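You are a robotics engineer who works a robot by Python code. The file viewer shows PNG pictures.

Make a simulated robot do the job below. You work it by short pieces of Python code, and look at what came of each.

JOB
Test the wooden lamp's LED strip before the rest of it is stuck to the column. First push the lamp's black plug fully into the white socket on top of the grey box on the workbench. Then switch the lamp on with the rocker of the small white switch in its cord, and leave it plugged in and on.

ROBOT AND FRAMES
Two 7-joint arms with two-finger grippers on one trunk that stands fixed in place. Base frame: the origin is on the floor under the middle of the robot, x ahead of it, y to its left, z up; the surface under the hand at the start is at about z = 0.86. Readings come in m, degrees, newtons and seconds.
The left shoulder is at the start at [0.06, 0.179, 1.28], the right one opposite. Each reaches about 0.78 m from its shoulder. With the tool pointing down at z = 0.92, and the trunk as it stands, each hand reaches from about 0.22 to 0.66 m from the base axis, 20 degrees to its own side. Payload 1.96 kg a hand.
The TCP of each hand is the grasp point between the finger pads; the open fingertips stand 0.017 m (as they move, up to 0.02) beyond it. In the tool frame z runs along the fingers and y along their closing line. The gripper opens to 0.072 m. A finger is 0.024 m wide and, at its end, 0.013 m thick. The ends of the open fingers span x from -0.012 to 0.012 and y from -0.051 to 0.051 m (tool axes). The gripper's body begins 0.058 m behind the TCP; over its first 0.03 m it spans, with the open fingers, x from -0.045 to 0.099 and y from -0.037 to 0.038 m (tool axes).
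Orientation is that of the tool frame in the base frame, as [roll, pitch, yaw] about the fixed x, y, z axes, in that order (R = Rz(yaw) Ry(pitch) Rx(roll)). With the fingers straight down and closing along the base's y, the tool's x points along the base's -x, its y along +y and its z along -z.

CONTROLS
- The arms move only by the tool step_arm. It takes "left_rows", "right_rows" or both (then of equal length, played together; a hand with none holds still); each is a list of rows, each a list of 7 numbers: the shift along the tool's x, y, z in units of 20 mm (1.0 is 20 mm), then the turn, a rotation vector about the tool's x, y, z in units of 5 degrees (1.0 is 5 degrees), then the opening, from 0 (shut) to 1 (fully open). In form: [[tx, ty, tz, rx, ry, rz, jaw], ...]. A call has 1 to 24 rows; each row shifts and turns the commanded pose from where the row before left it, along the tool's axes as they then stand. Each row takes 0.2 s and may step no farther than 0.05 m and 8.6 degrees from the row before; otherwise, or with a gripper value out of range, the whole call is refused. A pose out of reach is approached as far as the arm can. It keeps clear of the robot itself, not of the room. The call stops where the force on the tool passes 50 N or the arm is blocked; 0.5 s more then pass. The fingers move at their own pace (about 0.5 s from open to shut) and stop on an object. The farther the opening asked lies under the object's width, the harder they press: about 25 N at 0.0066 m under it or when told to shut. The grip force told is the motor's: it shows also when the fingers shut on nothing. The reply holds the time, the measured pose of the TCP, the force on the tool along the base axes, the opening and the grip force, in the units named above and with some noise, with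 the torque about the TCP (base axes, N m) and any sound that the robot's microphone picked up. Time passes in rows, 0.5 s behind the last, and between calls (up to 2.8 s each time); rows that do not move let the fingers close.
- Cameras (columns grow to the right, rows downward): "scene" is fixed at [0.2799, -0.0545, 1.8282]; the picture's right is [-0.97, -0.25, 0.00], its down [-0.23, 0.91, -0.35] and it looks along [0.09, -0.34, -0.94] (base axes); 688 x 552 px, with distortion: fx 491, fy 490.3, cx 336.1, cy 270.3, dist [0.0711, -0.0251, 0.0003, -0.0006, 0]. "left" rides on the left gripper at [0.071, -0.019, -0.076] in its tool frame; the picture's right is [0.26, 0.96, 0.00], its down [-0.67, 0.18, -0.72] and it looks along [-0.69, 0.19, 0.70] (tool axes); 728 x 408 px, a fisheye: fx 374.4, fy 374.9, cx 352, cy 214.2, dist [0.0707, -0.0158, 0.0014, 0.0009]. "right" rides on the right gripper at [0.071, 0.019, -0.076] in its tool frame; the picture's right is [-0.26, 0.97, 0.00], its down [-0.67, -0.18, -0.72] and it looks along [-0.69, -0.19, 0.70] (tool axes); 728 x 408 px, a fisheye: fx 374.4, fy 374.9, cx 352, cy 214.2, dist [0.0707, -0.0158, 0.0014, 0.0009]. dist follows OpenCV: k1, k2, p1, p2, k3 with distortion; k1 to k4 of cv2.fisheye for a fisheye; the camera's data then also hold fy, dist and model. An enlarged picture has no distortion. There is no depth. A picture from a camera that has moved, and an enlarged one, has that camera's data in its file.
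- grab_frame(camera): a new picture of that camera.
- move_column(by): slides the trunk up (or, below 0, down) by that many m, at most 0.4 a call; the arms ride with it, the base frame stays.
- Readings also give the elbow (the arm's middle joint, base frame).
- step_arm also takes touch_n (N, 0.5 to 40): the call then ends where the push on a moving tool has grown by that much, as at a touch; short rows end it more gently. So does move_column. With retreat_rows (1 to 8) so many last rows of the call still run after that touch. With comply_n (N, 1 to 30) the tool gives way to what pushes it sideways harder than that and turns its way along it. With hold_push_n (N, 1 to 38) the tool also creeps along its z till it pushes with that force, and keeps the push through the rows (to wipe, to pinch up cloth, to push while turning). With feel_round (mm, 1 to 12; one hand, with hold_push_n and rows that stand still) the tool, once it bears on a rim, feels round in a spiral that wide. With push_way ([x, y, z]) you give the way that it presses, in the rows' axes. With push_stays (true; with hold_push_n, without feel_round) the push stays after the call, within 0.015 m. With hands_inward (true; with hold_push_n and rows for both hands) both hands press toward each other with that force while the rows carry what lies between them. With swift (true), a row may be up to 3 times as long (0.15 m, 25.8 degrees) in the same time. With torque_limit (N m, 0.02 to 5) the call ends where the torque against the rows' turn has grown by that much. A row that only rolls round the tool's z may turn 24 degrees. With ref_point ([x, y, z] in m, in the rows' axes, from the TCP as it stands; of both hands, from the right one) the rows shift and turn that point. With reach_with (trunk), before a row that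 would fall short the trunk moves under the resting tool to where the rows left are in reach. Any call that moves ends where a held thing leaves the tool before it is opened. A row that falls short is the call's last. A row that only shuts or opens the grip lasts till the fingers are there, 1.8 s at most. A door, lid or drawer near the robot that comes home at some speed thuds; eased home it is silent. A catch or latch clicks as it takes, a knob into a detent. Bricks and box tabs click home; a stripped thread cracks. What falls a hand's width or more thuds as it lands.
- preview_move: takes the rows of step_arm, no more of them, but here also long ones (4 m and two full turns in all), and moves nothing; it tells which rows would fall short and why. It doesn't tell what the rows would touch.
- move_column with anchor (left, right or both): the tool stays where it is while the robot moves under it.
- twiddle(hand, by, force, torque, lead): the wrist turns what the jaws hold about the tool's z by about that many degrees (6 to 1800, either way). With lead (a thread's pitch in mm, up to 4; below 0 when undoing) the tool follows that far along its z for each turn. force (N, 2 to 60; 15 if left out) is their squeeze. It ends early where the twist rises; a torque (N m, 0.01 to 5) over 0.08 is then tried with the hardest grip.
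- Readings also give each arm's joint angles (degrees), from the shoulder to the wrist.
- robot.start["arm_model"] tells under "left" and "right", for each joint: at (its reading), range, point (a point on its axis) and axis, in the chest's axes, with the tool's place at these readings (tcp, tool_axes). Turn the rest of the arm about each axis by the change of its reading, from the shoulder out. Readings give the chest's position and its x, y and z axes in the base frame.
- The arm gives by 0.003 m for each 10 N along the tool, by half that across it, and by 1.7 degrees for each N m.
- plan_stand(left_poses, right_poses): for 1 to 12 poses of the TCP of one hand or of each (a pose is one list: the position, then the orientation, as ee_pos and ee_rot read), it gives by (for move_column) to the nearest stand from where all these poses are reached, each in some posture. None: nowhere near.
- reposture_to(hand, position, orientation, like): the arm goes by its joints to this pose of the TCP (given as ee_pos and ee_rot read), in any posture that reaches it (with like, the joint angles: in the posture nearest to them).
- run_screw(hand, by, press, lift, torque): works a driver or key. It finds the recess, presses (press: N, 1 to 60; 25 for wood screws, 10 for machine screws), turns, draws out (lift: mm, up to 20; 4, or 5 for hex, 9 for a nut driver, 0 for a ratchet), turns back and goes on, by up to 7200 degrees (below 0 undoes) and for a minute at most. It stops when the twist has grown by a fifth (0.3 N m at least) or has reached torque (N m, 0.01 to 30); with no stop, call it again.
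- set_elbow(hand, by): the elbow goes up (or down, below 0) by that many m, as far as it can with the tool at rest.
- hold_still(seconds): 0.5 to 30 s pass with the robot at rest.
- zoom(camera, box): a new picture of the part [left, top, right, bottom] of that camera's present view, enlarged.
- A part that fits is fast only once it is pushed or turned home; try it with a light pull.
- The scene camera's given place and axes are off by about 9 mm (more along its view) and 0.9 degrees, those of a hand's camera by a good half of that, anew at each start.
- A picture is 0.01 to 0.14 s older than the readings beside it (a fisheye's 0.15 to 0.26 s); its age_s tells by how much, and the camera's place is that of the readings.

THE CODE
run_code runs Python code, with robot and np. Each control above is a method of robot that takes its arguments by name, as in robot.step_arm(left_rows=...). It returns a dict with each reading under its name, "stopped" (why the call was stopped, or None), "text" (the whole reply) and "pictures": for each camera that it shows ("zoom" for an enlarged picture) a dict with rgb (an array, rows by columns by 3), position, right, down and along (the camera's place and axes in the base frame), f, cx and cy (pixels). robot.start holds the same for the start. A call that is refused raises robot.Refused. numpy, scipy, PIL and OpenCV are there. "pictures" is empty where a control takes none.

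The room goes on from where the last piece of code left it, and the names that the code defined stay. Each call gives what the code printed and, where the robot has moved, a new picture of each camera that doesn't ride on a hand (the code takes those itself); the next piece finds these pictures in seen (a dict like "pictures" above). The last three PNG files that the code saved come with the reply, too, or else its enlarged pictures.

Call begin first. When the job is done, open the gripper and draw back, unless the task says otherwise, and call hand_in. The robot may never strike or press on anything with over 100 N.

Request:
begin()

```text
The code runs in /workdir/runs/start0.
time_s: 0.0
left_ee_pos: [0.3371, -0.0494, 1.1762]
left_ee_rot: [179.9, 0.0, -180.0]
left_wrist_force: [0.2, -0.5, 0.9]
left_torque: [0.02, -0.02, -0.02]
left_opening: 0.072
left_grasp_force: 0.1
left_joint angles: [-37.2, 12.5, 2.4, 116.5, -0.7, 51.1, 39.9]
left_elbow: [0.1338, 0.1226, 1.5348]
right_ee_pos: [0.2917, -0.3274, 1.1996]
right_ee_rot: [179.9, 0.0, 179.9]
right_wrist_force: [0.8, 0.1, -0.2]
right_torque: [-0.02, 0.01, 0.03]
right_opening: 0.0719
right_grasp_force: 0.1
right_joint angles: [7.8, -7.1, -23.7, 133.9, -3.5, 52.7, -29.2]
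right_elbow: [0.0558, -0.1916, 1.5508]
trunk travel left (down, up): [-0.825, 0.165]
chest position: [0.0024, -0.0019, 1.2784]
chest axes: [[1.0, 0.0002, -0.0008], [-0.0002, 1.0, 0.0009], [0.0008, -0.0009, 1.0]]
at 0 s; pictures: scene
```

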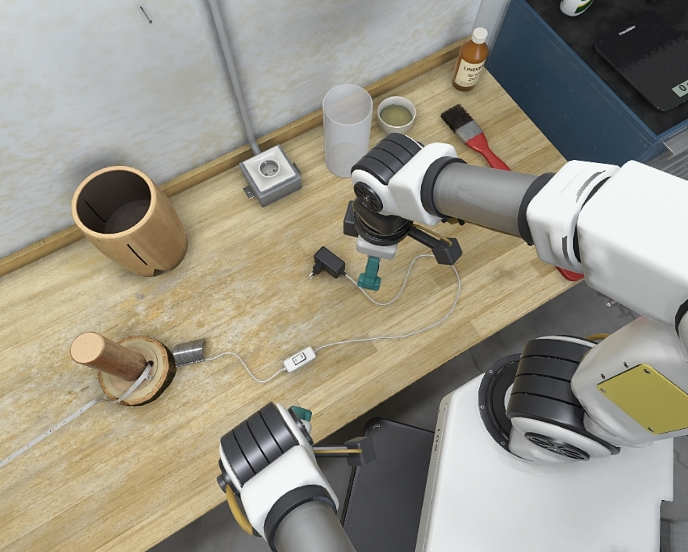

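```python
import json
print(robot.start.keys())
print({k:v for k,v in robot.start.items() if k not in('pictures','text')})
from PIL import Image
def save(p,name): Image.fromarray(p['rgb']).save(name)
r=robot.zoom(camera='scene',box=[220,130,320,220]); print(r['text']); save(r['pictures']['zoom'],'a.png')
r=robot.zoom(camera='scene',box=[290,225,390,315]); save(r['pictures']['zoom'],'b.png')
r=robot.zoom(camera='scene',box=[160,300,340,410]); save(r['pictures']['zoom'],'c.png')
print({k:v for k,v in r['pictures']['zoom'].items() if k!='rgb'})
```

```text
dict_keys(['stopped', 'text', 'time_s', 'left_ee_pos', 'left_ee_rot', 'left_wrist_force', 'left_torque', 'left_opening', 'left_grasp_force', 'left_joint angles', 'left_elbow', 'right_ee_pos', 'right_ee_rot', 'right_wrist_force', 'right_torque', 'right_opening', 'right_grasp_force', 'right_joint angles', 'right_elbow', 'trunk travel left (down, up)', 'chest position', 'chest axes', 'pictures', 'arm_model'])
{'stopped': None, 'time_s': 0.0, 'left_ee_pos': [0.3371, -0.0494, 1.1762], 'left_ee_rot': [179.9, 0.0, -180.0], 'left_wrist_force': [0.2, -0.5, 0.9], 'left_torque': [0.02, -0.02, -0.02], 'left_opening': 0.072, 'left_grasp_force': 0.1, 'left_joint angles': [-37.2, 12.5, 2.4, 116.5, -0.7, 51.1, 39.9], 'left_elbow': [0.1338, 0.1226, 1.5348], 'right_ee_pos': [0.2917, -0.3274, 1.1996], 'right_ee_rot': [179.9, 0.0, 179.9], 'right_wrist_force': [0.8, 0.1, -0.2], 'right_torque': [-0.02, 0.01, 0.03], 'right_opening': 0.0719, 'right_grasp_force': 0.1, 'right_joint angles': [7.8, -7.1, -23.7, 133.9, -3.5, 52.7, -29.2], 'right_elbow': [0.0558, -0.1916, 1.5508], 'trunk travel left (down, up)': [-0.825, 0.165], 'chest position': [0.0024, -0.0019, 1.2784], 'chest axes': [[1.0, 0.0002, -0.0008], [-0.0002, 1.0, 0.0009], [0.0008, -0.0009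, 1.0]], 'arm_model': {'left': {'at': [-37.17, 12.5, 2.37, 116.47, -0.65, 51.06, 39.91], 'range': [[-129.0, 129.0], [-18.0, 155.0], [-147.0, 147.0], [2.0, 147.0], [-164.0, 164.0], [-115.0, 55.0], [-172.0, 172.0]], 'point': [[0.059, 0.1796, -0.0997], [0.0589, 0.1797, 0.0003], [0.0728, 0.1692, 0.0794], [0.1313, 0.1231, 0.2565], [0.208, 0.0595, 0.2205], [0.3351, -0.0468, 0.0868], [0.3352, -0.0469, 0.0168]], 'axis': [[-0.0008, 0.0009, 1.0], [0.6042, 0.7969, -0.0002], [-0.1716, 0.1299, -0.9766], [0.6358, 0.7718, -0.0091], [-0.5972, 0.4993, 0.6277], [0.6413, 0.7673, -0.0003], [-0.0007, 0.0009, 1.0]], 'slides': [False, False, False, False, False, False, False], 'tcp': [0.3352, -0.047, -0.1012], 'tool_axes': [[-1.0, -0.0004, -0.0007], [-0.0004, 1.0, -0.0009], [0.0007, -0.0009, -1.0]]}, 'right': {'at': [7.81, -7.08, -23.67, 133.86, -3.54, 52.71, -29.17], 'range': [[-129.0, 129.0], [-18.0, 155.0], [-147.0, 147.0], [2.0, 147.0], [-164.0, 164.0], [-115.0, 55.0], [-172.0, 172.0]], 'point': [[0.059, -0.1775, -0.0994], [0.0589, -0.1774, 0.0006], [0.049, -0.176, 0.081], [0.0549, -0.1906, 0.2724], [0.1418, -0.2415, 0.2392], [0.2897, -0.3242, 0.1104], [0.2898, -0.3242, 0.0404]], 'axis': [[0.0008, -0.0009, -1.0], [0.1359, 0.9907, -0.0008], [-0.123, 0.0177, 0.9922], [0.5191, 0.8533, 0.0492], [0.6951, -0.388, -0.6052], [0.4874, 0.8732, 0.0], [0.0006, -0.0004, -1.0]], 'slides': [False, False, False, False, False, False, False], 'tcp': [0.2899, -0.3242, -0.0776], 'tool_axes': [[-1.0, 0.0, -0.0006], [0.0, 1.0, -0.0004], [0.0006, -0.0004, -1.0]]}}}
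6.11 times; it has an f, cx and cy of its own
{'position': array([ 0.2799, -0.0545,  1.8282]), 'right': array([-0.9682, -0.2501,  0.    ]), 'down': array([-0.2338,  0.9052, -0.3547]), 'along': array([ 0.0887, -0.3435, -0.935 ]), 'f': 1894.9, 'cx': 673.0, 'cy': -51.5, 'age_s': 0.058}
at 0 s; pictures: a.png, b.png, c.png
```

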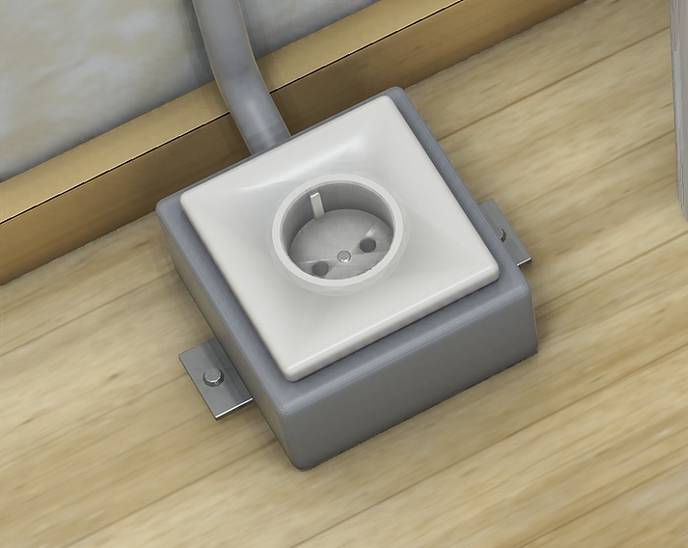

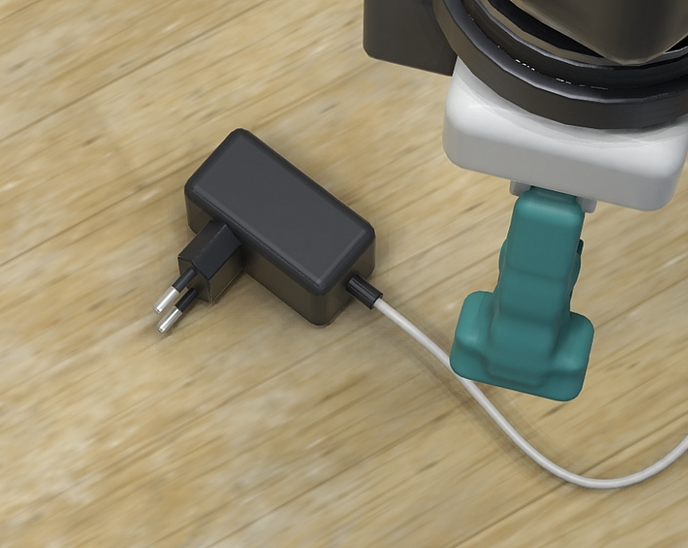

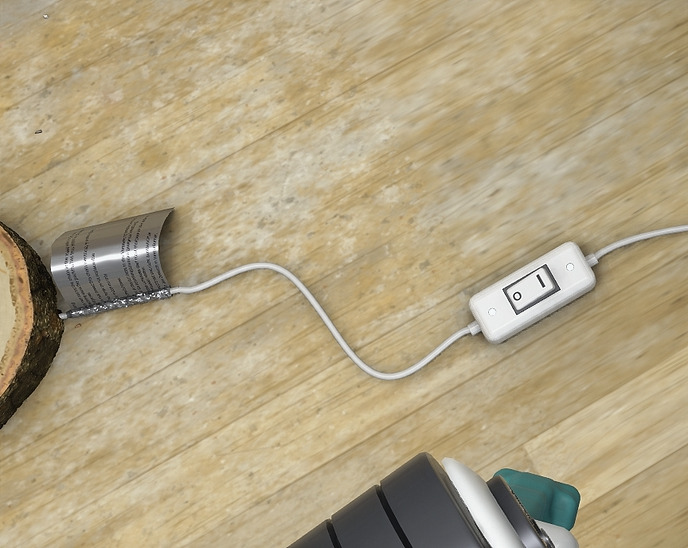

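```python
r=robot.grab_frame(camera='left'); save(r['pictures']['left'],'a.png');print(r['text'])
print({k:v for k,v in r['pictures']['left'].items() if k!='rgb'})
r=robot.grab_frame(camera='right'); save(r['pictures']['right'],'b.png')
print({k:v for k,v in r['pictures']['right'].items() if k!='rgb'})
```

```text
taken
{'position': array([ 0.2648, -0.0665,  1.2522]), 'right': array([-2.619e-01,  9.651e-01,  5.000e-04]), 'down': array([0.675 , 0.1828, 0.7148]), 'along': array([ 0.6898,  0.1876, -0.6993]), 'f': 374.4, 'cx': 352.0, 'cy': 214.2, 'fy': 374.9, 'dist': array([ 0.0707, -0.0158,  0.0014,  0.0009]), 'model': 'fisheye', 'age_s': 0.233}
{'position': array([ 0.221 , -0.3066,  1.2737]), 'right': array([0.2597, 0.9657, 0.0015]), 'down': array([ 0.6758, -0.1828,  0.714 ]), 'along': array([ 0.6898, -0.1844, -0.7002]), 'f': 374.4, 'cx': 352.0, 'cy': 214.2, 'fy': 374.9, 'dist': array([ 0.0707, -0.0158,  0.0014,  0.0009]), 'model': 'fisheye', 'age_s': 0.221}
at 0 s; pictures: a.png, b.png
```

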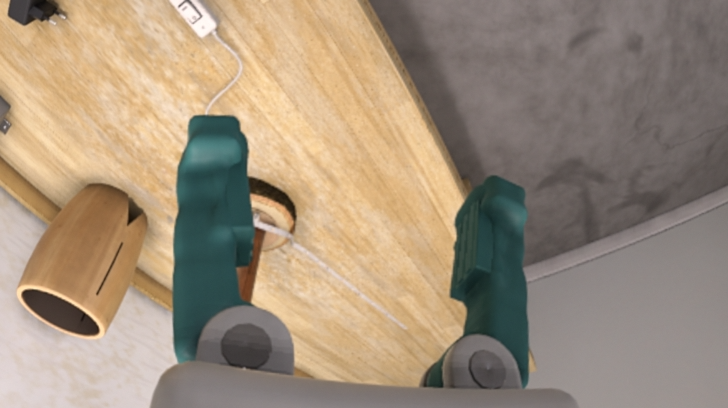

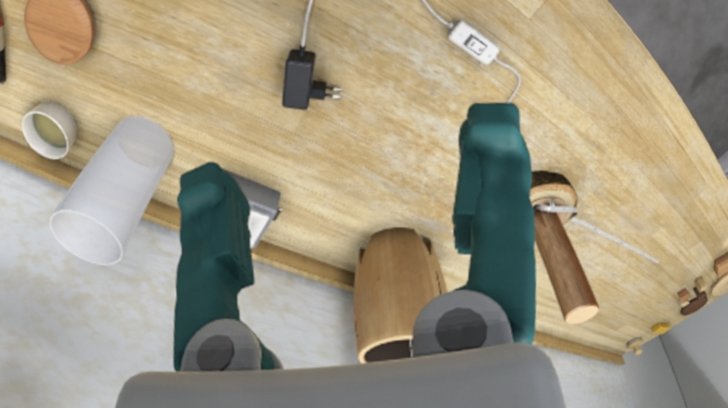

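```python
import cv2
from scipy.spatial.transform import Rotation as Ro
np.set_printoptions(precision=4,suppress=True)
def ray(p,u,v):
    if p.get('model')=='fisheye':
        K=np.array([[p['f'],0,p['cx']],[0,p['fy'],p['cy']],[0,0,1]])
        x,y=cv2.fisheye.undistortPoints(np.array([[[u,v]]],float),K,np.array(p['dist'],float))[0,0]
    elif p.get('dist') is not None:
        K=np.array([[p['f'],0,p['cx']],[0,p['fy'],p['cy']],[0,0,1]])
        x,y=cv2.undistortPoints(np.array([[[u,v]]],float),K,np.array(p['dist'],float))[0,0]
    else:
        x=(u-p['cx'])/p['f'];y=(v-p['cy'])/p['f']
    d=x*np.array(p['right'])+y*np.array(p['down'])+np.array(p['along'])
    return np.array(p['position']),d/np.linalg.norm(d)
def onz(p,u,v,z):
    o,d=ray(p,u,v); return o+d*(z-o[2])/d[2]
def proj(p,X):
    X=np.array(X,float)-p['position']
    c=np.array([X@p['right'],X@p['down'],X@p['along']])
    if p.get('model')=='fisheye':
        K=np.array([[p['f'],0,p['cx']],[0,p['fy'],p['cy']],[0,0,1]])
        return cv2.fisheye.distortPoints(np.array([[c[:2]/c[2]]]),K,np.array(p['dist'],float))[0,0]
    elif p.get('dist') is not None:
        K=np.array([[p['f'],0,p['cx']],[0,p['fy'],p['cy']],[0,0,1]])
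        return cv2.projectPoints(c[None],np.zeros(3),np.zeros(3),K,np.array(p['dist'],float))[0][0,0]
    return np.array([p['cx']+p['f']*c[0]/c[2],p['cy']+p['f']*c[1]/c[2]])
def tri(obs):
    A=np.zeros((3,3));b=np.zeros(3)
    rs=[ray(*o) for o in obs]
    for o,d in rs:
        M=np.eye(3)-np.outer(d,d);A+=M;b+=M@o
    X=np.linalg.solve(A,b)
    return X,[round(float(np.linalg.norm(np.cross(X-o,d))),4) for o,d in rs]
S0=robot.start['pictures']['scene']
print({k:v for k,v in S0.items() if k!='rgb'})
for n,(u,v,z) in dict(plug=(329,260,.885),pin=(313,275,.875),sock=(269,168,.91),sw=(299,358,.875),lamp=(135,372,.88),cyl=(347,160,.86),vase=(150,240,.86),e1=(150,550,.86),e2=(580,283,.86),w1=(0,275,.86),w2=(455,55,.86)).items():
    print(n,onz(S0,u,v,z))
R0=robot.grab_frame(camera='right')['pictures']['right']
L0=robot.grab_frame(camera='left')['pictures']['left']
print(tri([(S0,299,358),(R0,474,44),(L0,190,10)]))
print(tri([(S0,313,275),(R0,340,92),(L0,64,15)]))
print(tri([(S0,87,347),(R0,580,314)]))
```

```text
{'position': array([ 0.2799, -0.0545,  1.8282]), 'right': array([-0.9682, -0.2501,  0.    ]), 'down': array([-0.2338,  0.9052, -0.3547]), 'along': array([ 0.0887, -0.3435, -0.935 ]), 'f': 491.0, 'cx': 336.1, 'cy': 270.3, 'fy': 490.3, 'dist': array([ 0.0711, -0.0251,  0.0003, -0.0006,  0.    ]), 'model': 'radial', 'age_s': 0.058}
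plug [ 0.3893 -0.4195  0.885 ]
pin [ 0.414  -0.3827  0.875 ]
sock [ 0.5667 -0.5849  0.91  ]
sw [ 0.3944 -0.2103  0.875 ]
lamp [ 0.6863 -0.1085  0.88  ]
cyl [ 0.4153 -0.6792  0.86  ]
vase [ 0.7741 -0.3779  0.86  ]
e1 [0.5501 0.1604 0.86  ]
e2 [-0.1213 -0.5087  0.86  ]
w1 [ 1.0346 -0.2285  0.86  ]
w2 [ 0.2288 -1.039   0.86  ]
(array([ 0.3978, -0.2091,  0.8598]), [0.004, 0.0013, 0.0039])
(array([ 0.4215, -0.3796,  0.8549]), [0.0107, 0.0044, 0.0066])
(array([ 0.6954, -0.1168,  1.0602]), [0.0003, 0.0003])
at 0 s; pictures: none, as the robot has not moved
```

```python
import time
ST=dict(robot.start)
def upd(r):
    for k,v in r.items():
        if k not in('pictures',): ST[k]=v
    return r
def pose(h):
    return np.array(ST[h+'_ee_pos'],float),Ro.from_euler('xyz',ST[h+'_ee_rot'],degrees=True).as_matrix()
def eul(R): return list(Ro.from_matrix(R).as_euler('xyz',degrees=True))
def P6(p,R): return [float(x) for x in list(p)+eul(R)]
def unit(v): v=np.array(v,float); return v/np.linalg.norm(v)
def RzY(z,y):
    z=unit(z);y=np.array(y,float);y=unit(y-z*(y@z));return np.column_stack([np.cross(y,z),y,z])
def Rtool(az,tilt,roll=0):
    # fingers point to azimuth az, tilt from straight down; camera on the robot side at roll=180
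    a=np.radians(az);t=np.radians(tilt)
    z=np.array([np.cos(a)*np.sin(t),np.sin(a)*np.sin(t),-np.cos(t)]);y=np.array([-np.sin(a),np.cos(a),0])
    return RzY(z,y)@Ro.from_euler('z',roll,degrees=True).as_matrix()
JAW={'left':1.0,'right':1.0}
def mkrows(p0,R0,p1,R1,jaw,step=0.03,ang=6,n=None):
    rv=Ro.from_matrix(R0.T@R1).as_rotvec()
    if n is None: n=max(1,int(np.ceil(np.linalg.norm(p1-p0)/step)),int(np.ceil(np.degrees(np.linalg.norm(rv))/ang)))
    rows=[];R=R0.copy();dR=Ro.from_rotvec(rv/n).as_matrix()
    for i in range(n):
        t=R.T@((p1-p0)/n)
        rows.append([float(x) for x in list(t/0.02)+list(np.degrees(rv/n)/5)+[jaw]])
        R=R@dR
    return rows
def show(h):
    print(h,'pos',ST[h+'_ee_pos'],'rot',ST[h+'_ee_rot'],'F',ST[h+'_wrist_force'],'T',ST[h+'_torque'],'open',ST[h+'_opening'],'grip',ST[h+'_grasp_force'],'q',ST[h+'_joint angles'],'elb',ST[h+'_elbow'])
def go(h,p1=None,R1=None,jaw=None,step=0.03,ang=6,quiet=False,**kw):
    p0,R0=pose(h)
    p1=p0 if p1 is None else np.array(p1,float); R1=R0 if R1 is None else R1
    if jaw is not None: JAW[h]=jaw
    rows=mkrows(p0,R0,p1,R1,JAW[h],step,ang)
    for i in range(0,len(rows),24):
        r=upd(robot.step_arm(**{h+'_rows':rows[i:i+24]},**kw))
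        if r['stopped']: print('STOPPED',r['stopped']);break
    p,R=pose(h)
    if not quiet:
        show(h);print('  err mm',(p-p1)*1000,'deg',round(np.degrees(Ro.from_matrix(R.T@R1).magnitude()),2))
    return r
def prev(h,p1,R1):
    p0,R0=pose(h)
    rows=mkrows(p0,R0,np.array(p1,float),R1,JAW[h],0.05,8)
    if len(rows)>24: rows=mkrows(p0,R0,np.array(p1,float),R1,JAW[h],n=24)
    print(robot.preview_move(**{h+'_rows':rows})['text'])
for tilt in (0,20,30,40,50,60):
  for roll in (0,180):
    r=robot.plan_stand(right_poses=[P6([.57,-.59,z],Rtool(-47,tilt,roll)) for z in (.92,.98)])
    print(tilt,roll,r['text'])
```

```text
0 0 by: None
0 180 by: None
20 0 by: None
20 180 by: None
30 0 by: None
30 180 by: None
40 0 by: -0.2
40 180 by: -0.2
50 0 by: -0.2
50 180 by: -0.2
60 0 by: -0.2
60 180 by: -0.2
at 0 s; pictures: scene
```

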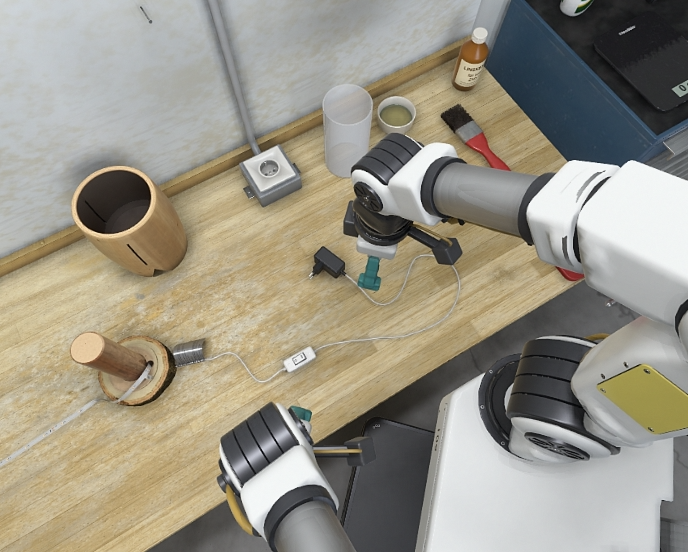

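```python
for z in (1.1,1.15,1.2):
    print(z,[onz(S0,u,v,z).round(3) for u,v in [(443,398),(420,550),(500,365),(665,500)]])
print([onz(S0,u,v,.85).round(3) for u,v in [(150,550),(400,402),(580,283)]])
for X in ([0.0614,-0.179,1.179],[0.0614,-0.179,1.279],[0.0614,-0.179,1.13]): print(proj(S0,X))
r=robot.zoom(camera='scene',box=[340,270,688,550]); save(r['pictures']['zoom'],'a.png')
```

```text
1.1 [array([ 0.152, -0.171,  1.1  ]), array([0.149, 0.023, 1.1  ]), array([ 0.079, -0.238,  1.1  ]), array([-0.149, -0.118,  1.1  ])]
1.15 [array([ 0.16 , -0.163,  1.15 ]), array([0.158, 0.017, 1.15 ]), array([ 0.093, -0.226,  1.15 ]), array([-0.119, -0.114,  1.15 ])]
1.2 [array([ 0.169, -0.155,  1.2  ]), array([0.167, 0.012, 1.2  ]), array([ 0.107, -0.213,  1.2  ]), array([-0.09 , -0.109,  1.2  ])]
[array([0.553, 0.163, 0.85 ]), array([ 0.186, -0.182,  0.85 ]), array([-0.125, -0.513,  0.85 ])]
[527.7305 403.3628]
[561.683  394.0067]
[514.5904 407.0074]
at 0 s; pictures: a.png
```

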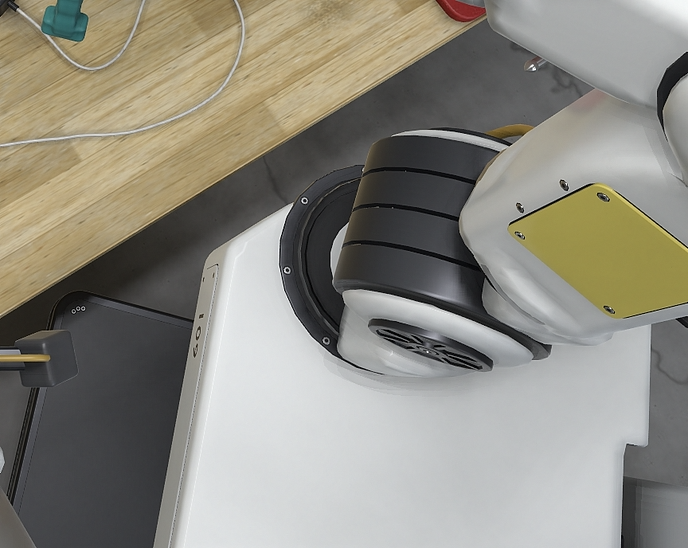

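```python
r=upd(robot.move_column(by=-0.1)); print(r['text'])
V={'right':[],'left':[]}
def grab(h,name=None,keep=True):
    upd(robot.hold_still(seconds=0.5))
    r=robot.grab_frame(camera=h); p=r['pictures'][h]
    if h!='scene':
        p['tcp'],p['R']=pose(h)
        if keep: V[h].append(p)
    if name: save(p,name)
    return p
go('right',[0.30,-0.36,1.03],Rtool(-35,0)); grab('right','a.png')
go('right',[0.40,-0.45,1.03],Rtool(-40,5)); grab('right','b.png')
go('right',[0.36,-0.42,0.98],Rtool(-10,-10)); grab('right','c.png')
```

```text
time_s: 1.8
left_ee_pos: [0.3373, -0.0486, 1.0778]
left_ee_rot: [179.9, 0.0, -180.0]
left_wrist_force: [-0.6, -0.3, 0.5]
left_torque: [-0.01, -0.02, -0.01]
left_opening: 0.072
left_grasp_force: 0.0
left_joint angles: [-37.4, 12.6, 2.1, 116.4, -0.6, 51.1, 39.9]
left_elbow: [0.1315, 0.1218, 1.4371]
right_ee_pos: [0.2925, -0.3256, 1.1011]
right_ee_rot: [179.9, 0.0, 179.9]
right_wrist_force: [0.2, 0.6, 0.5]
right_torque: [0.01, -0.03, 0.01]
right_opening: 0.0719
right_grasp_force: 0.1
right_joint angles: [7.0, -7.1, -24.4, 133.9, -3.6, 52.7, -29.1]
right_elbow: [0.0561, -0.1921, 1.4512]
trunk travel left (down, up): [-0.725, 0.265]
chest position: [0.0002, -0.0007, 1.1796]
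chest axes: [[1.0, 0.0, -0.0007], [0.0, 1.0, 0.0008], [0.0007, -0.0008, 1.0]]
right pos [0.2996, -0.3592, 1.029] rot [-179.8, 0.1, 145.0] F [-0.2, 0.3, 0.3] T [0.0, -0.02, 0.04] open 0.0719 grip 0.0 q [10.6, 10.0, -27.3, 132.6, 7.0, 38.6, -8.0] elb [0.1318, -0.2078, 1.44]
  err mm [-0.4  0.8 -1. ] deg 0.22
right pos [0.398, -0.4495, 1.0293] rot [179.9, 4.8, 140.0] F [0.8, 0.0, 0.7] T [0.0, -0.02, 0.01] open 0.0719 grip 0.1 q [18.7, 30.6, -24.3, 103.3, 17.4, 44.7, -11.4] elb [0.2131, -0.2447, 1.3967]
  err mm [-2.   0.5 -0.7] deg 0.22
right pos [0.36, -0.4231, 0.9825] rot [179.7, -9.8, 170.1] F [0.5, 0.5, 0.7] T [-0.03, 0.04, 0.01] open 0.0719 grip 0.1 q [21.4, 36.3, -18.7, 104.3, 8.6, 50.1, -33.5] elb [0.2295, -0.2562, 1.3787]
  err mm [ 0.  -3.1  2.5] deg 0.36
at 9 s; pictures: scene, a.png, b.png, c.png
```

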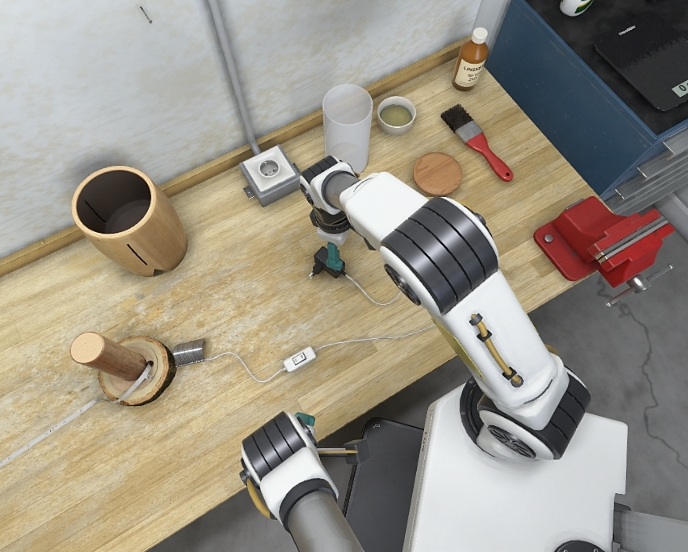

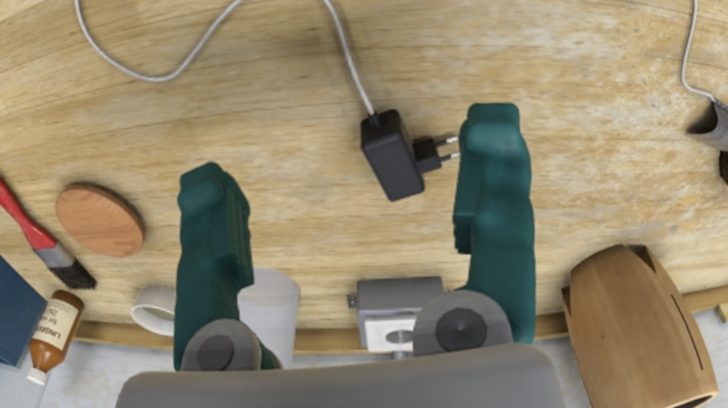

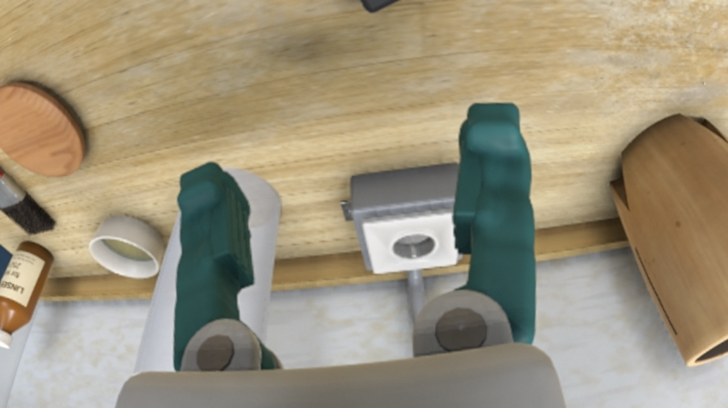

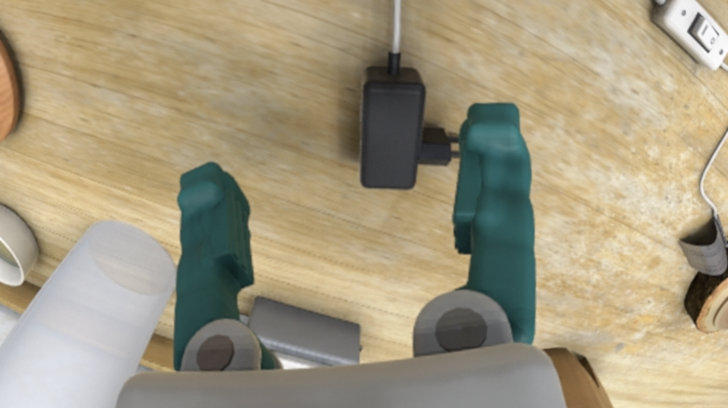

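```python
for i in range(5):
    upd(robot.hold_still(seconds=0.5)); print(ST['right_ee_pos'],ST['right_ee_rot'],ST['chest position'])
go('right',[0.36,-0.36,1.0],Rtool(-70,-10)); grab('right','a.png')
go('right',[0.38,-0.30,1.0],Rtool(-110,0)); grab('right','b.png')
go('right',[0.33,-0.42,1.02],Rtool(30,0)); grab('right','c.png')
```

```text
[0.3601, -0.4228, 0.9828] [179.8, -9.8, 170.2] [0.0018, -0.0023, 1.1799]
[0.3601, -0.4228, 0.9828] [179.8, -9.8, 170.2] [0.0018, -0.0023, 1.1799]
[0.3601, -0.4228, 0.9828] [179.8, -9.8, 170.2] [0.0018, -0.0023, 1.1799]
[0.3601, -0.4228, 0.9828] [179.8, -9.8, 170.2] [0.0018, -0.0023, 1.1799]
[0.3601, -0.4228, 0.9828] [179.8, -9.8, 170.2] [0.0018, -0.0023, 1.1799]
right pos [0.3606, -0.3587, 0.9983] rot [-179.8, -10.1, 109.6] F [0.3, -0.3, -0.5] T [0.04, -0.02, 0.02] open 0.0719 grip 0.1 q [10.6, 29.0, -26.6, 114.6, 24.0, 50.1, 18.0] elb [0.2154, -0.2233, 1.4029]
  err mm [ 0.6  1.3 -1.7] deg 0.43
right pos [0.3804, -0.2998, 1.001] rot [-180.0, 0.2, 69.7] F [-0.6, 0.2, 0.2] T [0.01, 0.0, -0.01] open 0.0719 grip 0.1 q [-12.9, 24.8, -36.6, 123.1, 23.2, 38.8, 70.7] elb [0.2001, -0.167, 1.4138]
  err mm [0.4 0.2 1. ] deg 0.36
right pos [0.3298, -0.4204, 1.0198] rot [-179.9, 0.0, -150.1] F [-1.8, -0.3, 0.3] T [0.03, -0.04, 0.01] open 0.0719 grip 0.1 q [31.3, 20.8, -11.7, 118.2, 6.3, 41.5, -77.0] elb [0.166, -0.2519, 1.4184]
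  err mm [-0.2 -0.4 -0.2] deg 0.14
at 23 s; pictures: scene, a.png, b.png, c.png
```

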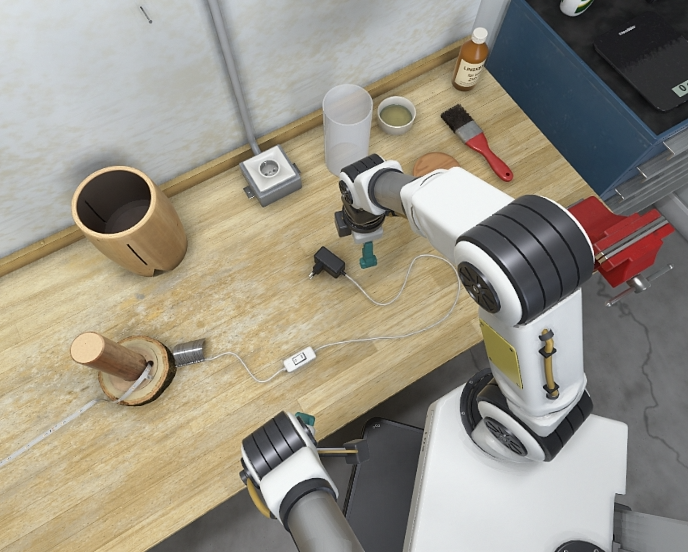

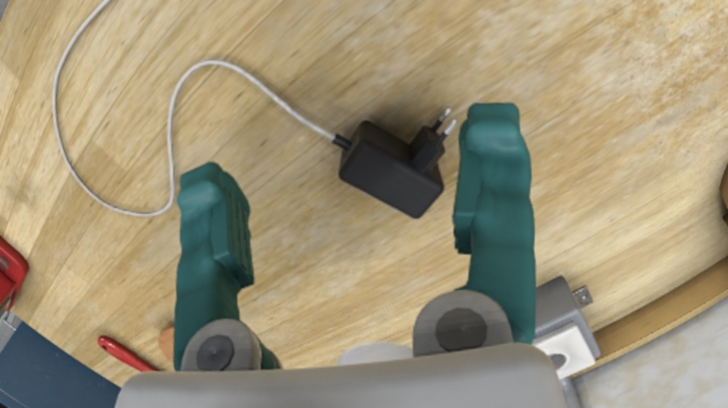

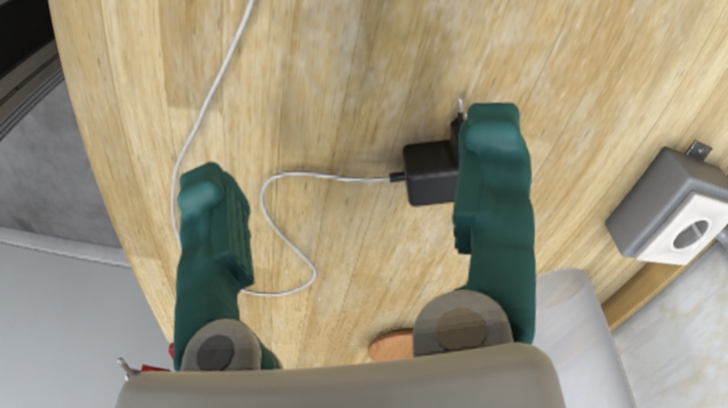

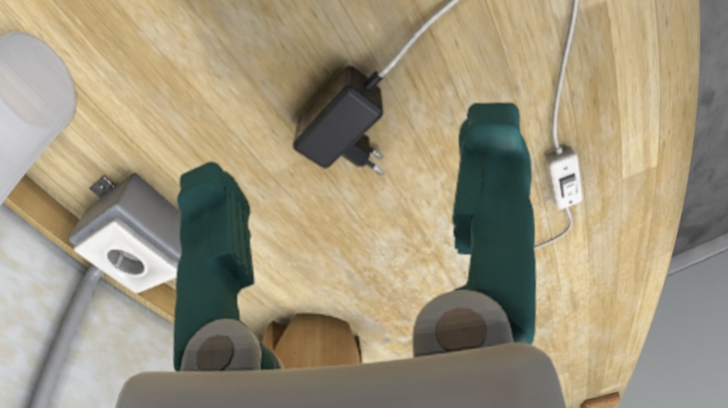

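```python
from scipy.optimize import least_squares
def projN(p,X):
    X=np.asarray(X,float)-p['position']
    c=np.stack([X@p['right'],X@p['down'],X@p['along']],-1)
    if p.get('model')=='fisheye':
        r=np.hypot(c[...,0],c[...,1])+1e-12;th=np.arctan2(r,c[...,2]);k=p['dist']
        td=th*(1+k[0]*th**2+k[1]*th**4+k[2]*th**6+k[3]*th**8)
        return np.stack([p['cx']+p['f']*td*c[...,0]/r,p['cy']+p['fy']*td*c[...,1]/r],-1)
    x=c[...,0]/c[...,2];y=c[...,1]/c[...,2]
    if p.get('dist') is not None:
        k1,k2,p1,p2,k3=p['dist'];r2=x*x+y*y;s=1+k1*r2+k2*r2**2+k3*r2**3
        x,y=x*s+2*p1*x*y+p2*(r2+2*x*x),y*s+p1*(r2+2*y*y)+2*p2*x*y
        return np.stack([p['cx']+p['f']*x,p['cy']+p['fy']*y],-1)
    return np.stack([p['cx']+p['f']*x,p['cy']+p['f']*y],-1)
def fmask(h):
    m=np.ones((408,728),np.uint8)
    if h=='right':
        polys=[[(170,165),(215,152),(260,200),(262,310),(290,360),(410,350),(405,300),(445,280),(445,200),(460,95),(528,95),(545,200),(545,335),(575,408),(105,408),(120,365),(165,360)]]
    else:
        polys=[[(178,108),(248,108),(265,230),(262,295),(302,320),(305,372),(415,375),(440,335),(443,220),(485,168),(535,180),(538,380),(590,408),(140,408),(165,350)]]
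    cv2.fillPoly(m,[np.array(q,np.int32) for q in polys],0); return m
GX=(0.15,0.75);GY=(-0.7,-0.05);RES=0.0007
def grid(z):
    xs=np.arange(GX[0],GX[1],RES);ys=np.arange(GY[0],GY[1],RES)
    X,Y=np.meshgrid(xs,ys);return np.stack([X,Y,np.full_like(X,z)],-1)
def rect(p,G,mask=None):
    uv=projN(p,G).astype(np.float32)
    im=cv2.remap(p['rgb'],uv[...,0],uv[...,1],cv2.INTER_CUBIC)
    m=np.ones(p['rgb'].shape[:2],np.uint8) if mask is None else mask
    m=cv2.remap(m,uv[...,0],uv[...,1],cv2.INTER_NEAREST)
    d=G-p['position'];dist=np.linalg.norm(d,axis=-1)
    if p.get('model')=='fisheye': m=m*((dist<0.42)&(d@p['along']>0.2*dist))
    return im,m.astype(np.uint8)
# clear view for scene
go('right',[0.27,-0.38,1.05],Rtool(-30,0)); grab('right')
SZ=robot.zoom(camera='scene',box=[170,170,410,400])['pictures']['zoom']
print({k:v for k,v in SZ.items() if k!='rgb'},SZ['rgb'].shape)
G=grid(0.855)
ims=[rect(SZ,G)]+[rect(p,G,fmask('right')) for p in V['right']]
t=[cv2.resize(i*m[...,None],None,fx=.45,fy=.45,interpolation=cv2.INTER_AREA) for i,m in ims]
Image.fromarray(np.vstack([np.hstack(t[:4]),np.hstack(t[4:8])])).save('a.png')
```

```text
right pos [0.2695, -0.3804, 1.0495] rot [179.9, 0.2, 149.9] F [-0.1, -0.1, 0.3] T [0.04, 0.04, 0.02] open 0.0719 grip 0.0 q [22.1, 4.1, -22.3, 133.9, 2.5, 42.2, -16.1] elb [0.1036, -0.2108, 1.4461]
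  err mm [-0.5 -0.4 -0.5] deg 0.24
{'position': array([ 0.2799, -0.0545,  1.8282]), 'right': array([-0.9682, -0.2501,  0.    ]), 'down': array([-0.2338,  0.9052, -0.3547]), 'along': array([ 0.0887, -0.3435, -0.935 ]), 'f': 1173.3, 'cx': 452.6, 'cy': 239.2, 'age_s': 0.057} (548, 688, 3)
at 25 s; pictures: scene, a.png
```

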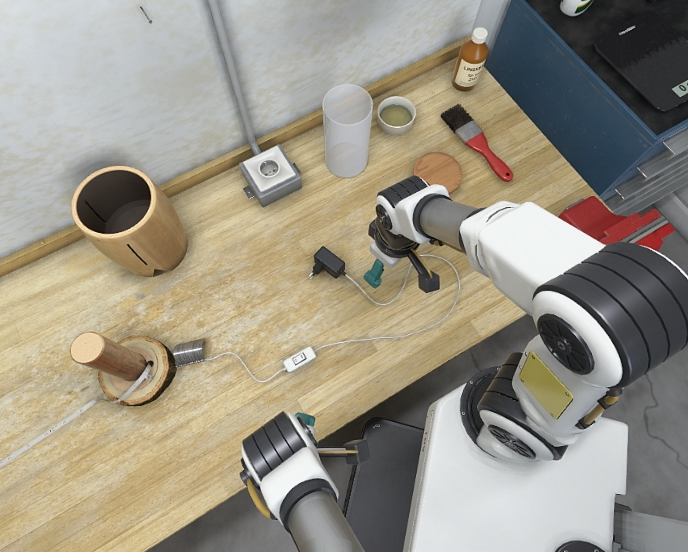

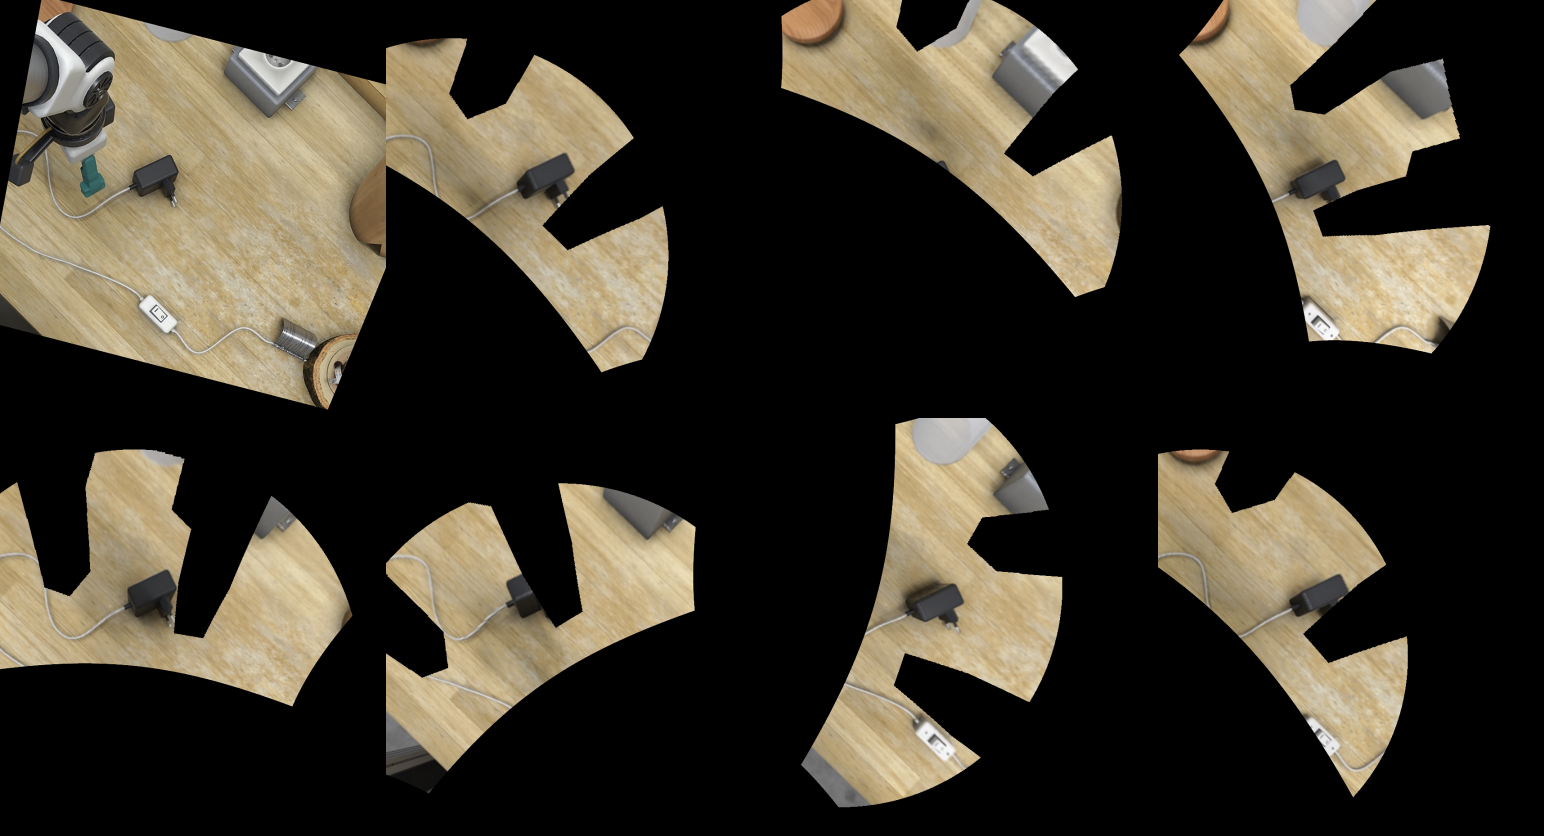

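```python
def hp(im):
    g=cv2.cvtColor(im,cv2.COLOR_RGB2LAB).astype(np.float32)
    g=g[...,0]-0.0*g[...,2]
    return cv2.GaussianBlur(g,(0,0),1.2)-cv2.GaussianBlur(g,(0,0),6)
def woodmask(im):
    l=cv2.cvtColor(cv2.GaussianBlur(im,(0,0),1.5),cv2.COLOR_RGB2LAB).astype(int)
    m=((l[...,2]>137)&(l[...,0]>105)&(l[...,1]<141)).astype(np.uint8)
    return cv2.erode(cv2.morphologyEx(m,cv2.MORPH_CLOSE,np.ones((3,3))),np.ones((9,9)))
def match(ref,oth,G,W=24,S=34,st=24,thr=0.6):
    (ia,ma),(ib,mb)=ref,oth
    a,b=hp(ia),hp(ib);ma=cv2.erode(ma*woodmask(ia),np.ones((7,7)));mb=cv2.erode(mb*woodmask(ib),np.ones((7,7)))
    out=[]
    for y in range(W+S,a.shape[0]-W-S,st):
        for x in range(W+S,a.shape[1]-W-S,st):
            if not mb[y-W:y+W,x-W:x+W].all(): continue
            c=cv2.matchTemplate(a[y-W-S:y+W+S,x-W-S:x+W+S],b[y-W:y+W,x-W:x+W],cv2.TM_CCOEFF_NORMED)
            _,mx,_,(j,i)=cv2.minMaxLoc(c)
            if mx<thr or min(i,j)<1 or max(i,j)>=2*S: continue
            if not ma[y+i-S-W:y+i-S+W,x+j-S-W:x+j-S+W].all(): continue
            c2=c.copy();c2[max(0,i-5):i+6,max(0,j-5):j+6]=-1
            if c2.max()>mx-0.08: continue
            dj=0.5*(c[i,j-1]-c[i,j+1])/(c[i,j-1]-2*mx+c[i,j+1]);di=0.5*(c[i-1,j]-c[i+1,j])/(c[i-1,j]-2*mx+c[i+1,j])
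            out.append((G[y,x]+np.array([(j+dj-S)*RES,(i+di-S)*RES,0]),G[y,x]))
    return out
def rayN(p,uv):
    uv=np.asarray(uv,float).reshape(-1,1,2)
    if p.get('dist') is not None:
        K=np.array([[p['f'],0,p['cx']],[0,p['fy'],p['cy']],[0,0,1]])
        f=cv2.fisheye.undistortPoints if p.get('model')=='fisheye' else cv2.undistortPoints
        xy=f(uv,K,np.array(p['dist'],float))[:,0]
    else: xy=(uv[:,0]-[p['cx'],p['cy']])/p['f']
    return np.column_stack([xy,np.ones(len(xy))])
def corr(p,x):
    # x: shift and rotvec in the camera's own axes
    C=np.column_stack([p['right'],p['down'],p['along']]);q=dict(p)
    q['position']=p['position']+C@x[:3];C2=C@Ro.from_rotvec(x[3:6]).as_matrix()
    q['right'],q['down'],q['along']=C2.T;return q
def planeN(p,c,z):
    d=c@np.array([p['right'],p['down'],p['along']]);return p['position']+d*((z-p['position'][2])/d[:,2])[:,None]
CAL={'scene':np.zeros(6),'right':np.zeros(6),'left':np.zeros(6)};ZT=0.855
def calib(views,S=34):
    global ZT
    G=grid(ZT);cs=[corr(p,CAL[h]) for h,p in views]
    ims=[rect(c,G,None if h=='scene' else fmask(h)) for c,(h,p) in zip(cs,views)]
    M=[]
    for i in range(len(views)):
        for j in range(i+1,len(views)):
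            if views[j][0]=='scene':continue
            m=match(ims[i],ims[j],G,S=S)
            if len(m)>=2:
                A=np.array([a for a,b in m]);B=np.array([b for a,b in m])
                M.append((i,j,rayN(cs[i],projN(cs[i],A)),rayN(cs[j],projN(cs[j],B))))
    print('matches',sum(len(m[2]) for m in M),[(m[0],m[1],len(m[2])) for m in M])
    ix={'scene':0,'right':6,'left':12}
    def res(x):
        cs=[corr(p,x[ix[h]:ix[h]+6]) for h,p in views]
        r=[((planeN(cs[i],a,x[18])-planeN(cs[j],b,x[18]))[:,:2]/0.0007).ravel() for i,j,a,b in M]
        return np.concatenate(r+[x[:18]/np.array([.006]*3+[.01]*3+([.003]*3+[.006]*3)*2)])
    s=least_squares(res,np.r_[CAL['scene'],CAL['right'],CAL['left'],ZT],loss='soft_l1',x_scale=0.003)
    for h in ix: CAL[h]=s.x[ix[h]:ix[h]+6];print(h,CAL[h][:3]*1000,np.degrees(CAL[h][3:]))
    ZT=s.x[18];r=res(s.x)[:-18]*0.7;print('ZT',ZT,'med abs mm',np.median(abs(r)),'90%',np.percentile(abs(r),90))
    k=0
    for i,j,a,b in M:
        rr=r[k:k+2*len(a)].reshape(-1,2);k+=2*len(a)
        if i==0: print(i,j,len(a),np.median(rr,0).round(2))
views=[('scene',SZ)]+[('right',p) for p in V['right']]
calib(views); calib(views,S=12)
```

```text
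matches 1602 [(0, 1, 87), (0, 2, 115), (0, 3, 115), (0, 4, 129), (0, 5, 95), (0, 6, 117), (0, 7, 68), (1, 2, 35), (1, 3, 70), (1, 4, 35), (1, 5, 33), (1, 6, 34), (1, 7, 94), (2, 3, 59), (2, 4, 75), (2, 5, 20), (2, 6, 52), (2, 7, 29), (3, 4, 33), (3, 5, 25), (3, 6, 17), (3, 7, 53), (4, 5, 27), (4, 6, 59), (4, 7, 37), (5, 6, 26), (5, 7, 35), (6, 7, 28)]
scene [-3.0998  4.8797 13.3435] [-0.0545  0.173  -0.2963]
right [ 3.0615 -1.6415 -2.954 ] [-0.351   0.3621 -0.7379]
left [0. 0. 0.] [0. 0. 0.]
ZT 0.8546022589632672 med abs mm 0.5678507611465848 90% 1.6746152191709665
0 1 87 [ 0.36 -1.45]
0 2 115 [-0.14  0.64]
0 3 115 [-1.05 -0.45]
0 4 129 [ 0.5  -0.05]
0 5 95 [0.17 0.79]
0 6 117 [0.03 0.65]
0 7 68 [-0.15 -1.09]
matches 1601 [(0, 1, 87), (0, 2, 117), (0, 3, 117), (0, 4, 127), (0, 5, 100), (0, 6, 116), (0, 7, 68), (1, 2, 33), (1, 3, 72), (1, 4, 34), (1, 5, 30), (1, 6, 29), (1, 7, 99), (2, 3, 64), (2, 4, 67), (2, 5, 18), (2, 6, 51), (2, 7, 28), (3, 4, 29), (3, 5, 27), (3, 6, 16), (3, 7, 57), (4, 5, 35), (4, 6, 54), (4, 7, 38), (5, 6, 26), (5, 7, 35), (6, 7, 27)]
scene [-2.9074  5.4786 13.6691] [-0.0177  0.164  -0.2995]
right [ 2.8976 -1.7381 -2.9738] [-0.3759  0.3842 -0.7349]
left [0. 0. 0.] [0. 0. 0.]
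ZT 0.8546739755840822 med abs mm 0.5864149362141691 90% 1.6399672706966184
0 1 87 [ 0.34 -1.46]
0 2 117 [-0.09  0.66]
0 3 117 [-0.99 -0.54]
0 4 127 [ 0.56 -0.06]
0 5 100 [0.23 0.75]
0 6 116 [-0.05  0.61]
0 7 68 [ 0.   -0.99]
at 25 s; pictures: none, as the robot has not moved
```

```python
def zoomat(cam,X,half,name=None,asp=None):
    p=robot.grab_frame(camera=cam)['pictures'][cam]
    u,v=projN(corr(p,CAL[cam]),np.array(X,float))
    H,W=p['rgb'].shape[:2]; hv=half*H/W if asp is None else half*asp
    box=[int(max(0,u-half)),int(max(0,v-hv)),int(min(W,u+half)),int(min(H,v+hv))]
    z=robot.zoom(camera=cam,box=box)['pictures']['zoom']
    if cam=='scene': q=corr(z,CAL[cam])
    else:
        # the zoom may have its own axes: apply the mount correction as a rigid motion
        c=corr(p,CAL[cam]);A=np.column_stack([p['right'],p['down'],p['along']]);B=np.column_stack([c['right'],c['down'],c['along']]);D=B@np.linalg.inv(A)
        q=dict(z);q['position']=z['position']+c['position']-p['position']
        for k in('right','down','along'): q[k]=D@z[k]
        q['tcp'],q['R']=pose(cam)
    if name: save(q,name)
    return q
PL=[0.40,-0.42,0.875]
PS=zoomat('scene',PL,45,'a.png')
go('right',[0.37,-0.37,0.97],Rtool(-55,-5)); grab('right'); P1=zoomat('right',PL,110,'b.png')
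print({k:v for k,v in P1.items() if k!='rgb'})
go('right',[0.36,-0.42,0.97],Rtool(30,-5)); grab('right'); P2=zoomat('right',PL,110,'c.png')
```

```text
right pos [0.3712, -0.3692, 0.9714] rot [-179.9, -5.1, 125.2] F [0.9, -0.3, 0.1] T [0.01, -0.03, 0.02] open 0.0719 grip 0.1 q [16.8, 32.1, -17.7, 113.8, 17.0, 41.4, 9.0] elb [0.2219, -0.2381, 1.3909]
  err mm [1.2 0.8 1.4] deg 0.25
{'position': array([ 0.3502, -0.3024,  1.0524]), 'right': array([ 0.9336,  0.3574, -0.0276]), 'down': array([ 0.286 , -0.6963,  0.6583]), 'along': array([ 0.216 , -0.6224, -0.7523]), 'f': 1186.0, 'cx': 308.2, 'cy': 485.0, 'age_s': 0.229, 'tcp': array([ 0.3714, -0.3695,  0.9712]), 'R': array([[-0.5757,  0.8161, -0.0504],
       [ 0.813 ,  0.5779,  0.0711],
       [ 0.0872,  0.    , -0.9962]])}
right pos [0.3599, -0.4206, 0.9707] rot [179.9, -5.2, -150.2] F [-0.6, -0.3, 0.4] T [0.02, 0.0, 0.01] open 0.0719 grip 0.1 q [32.1, 32.6, -5.2, 110.6, -3.0, 39.0, -63.9] elb [0.2062, -0.2733, 1.391]
  err mm [-0.1 -0.6  0.7] deg 0.31
at 32 s; pictures: scene, a.png, b.png, c.png
```

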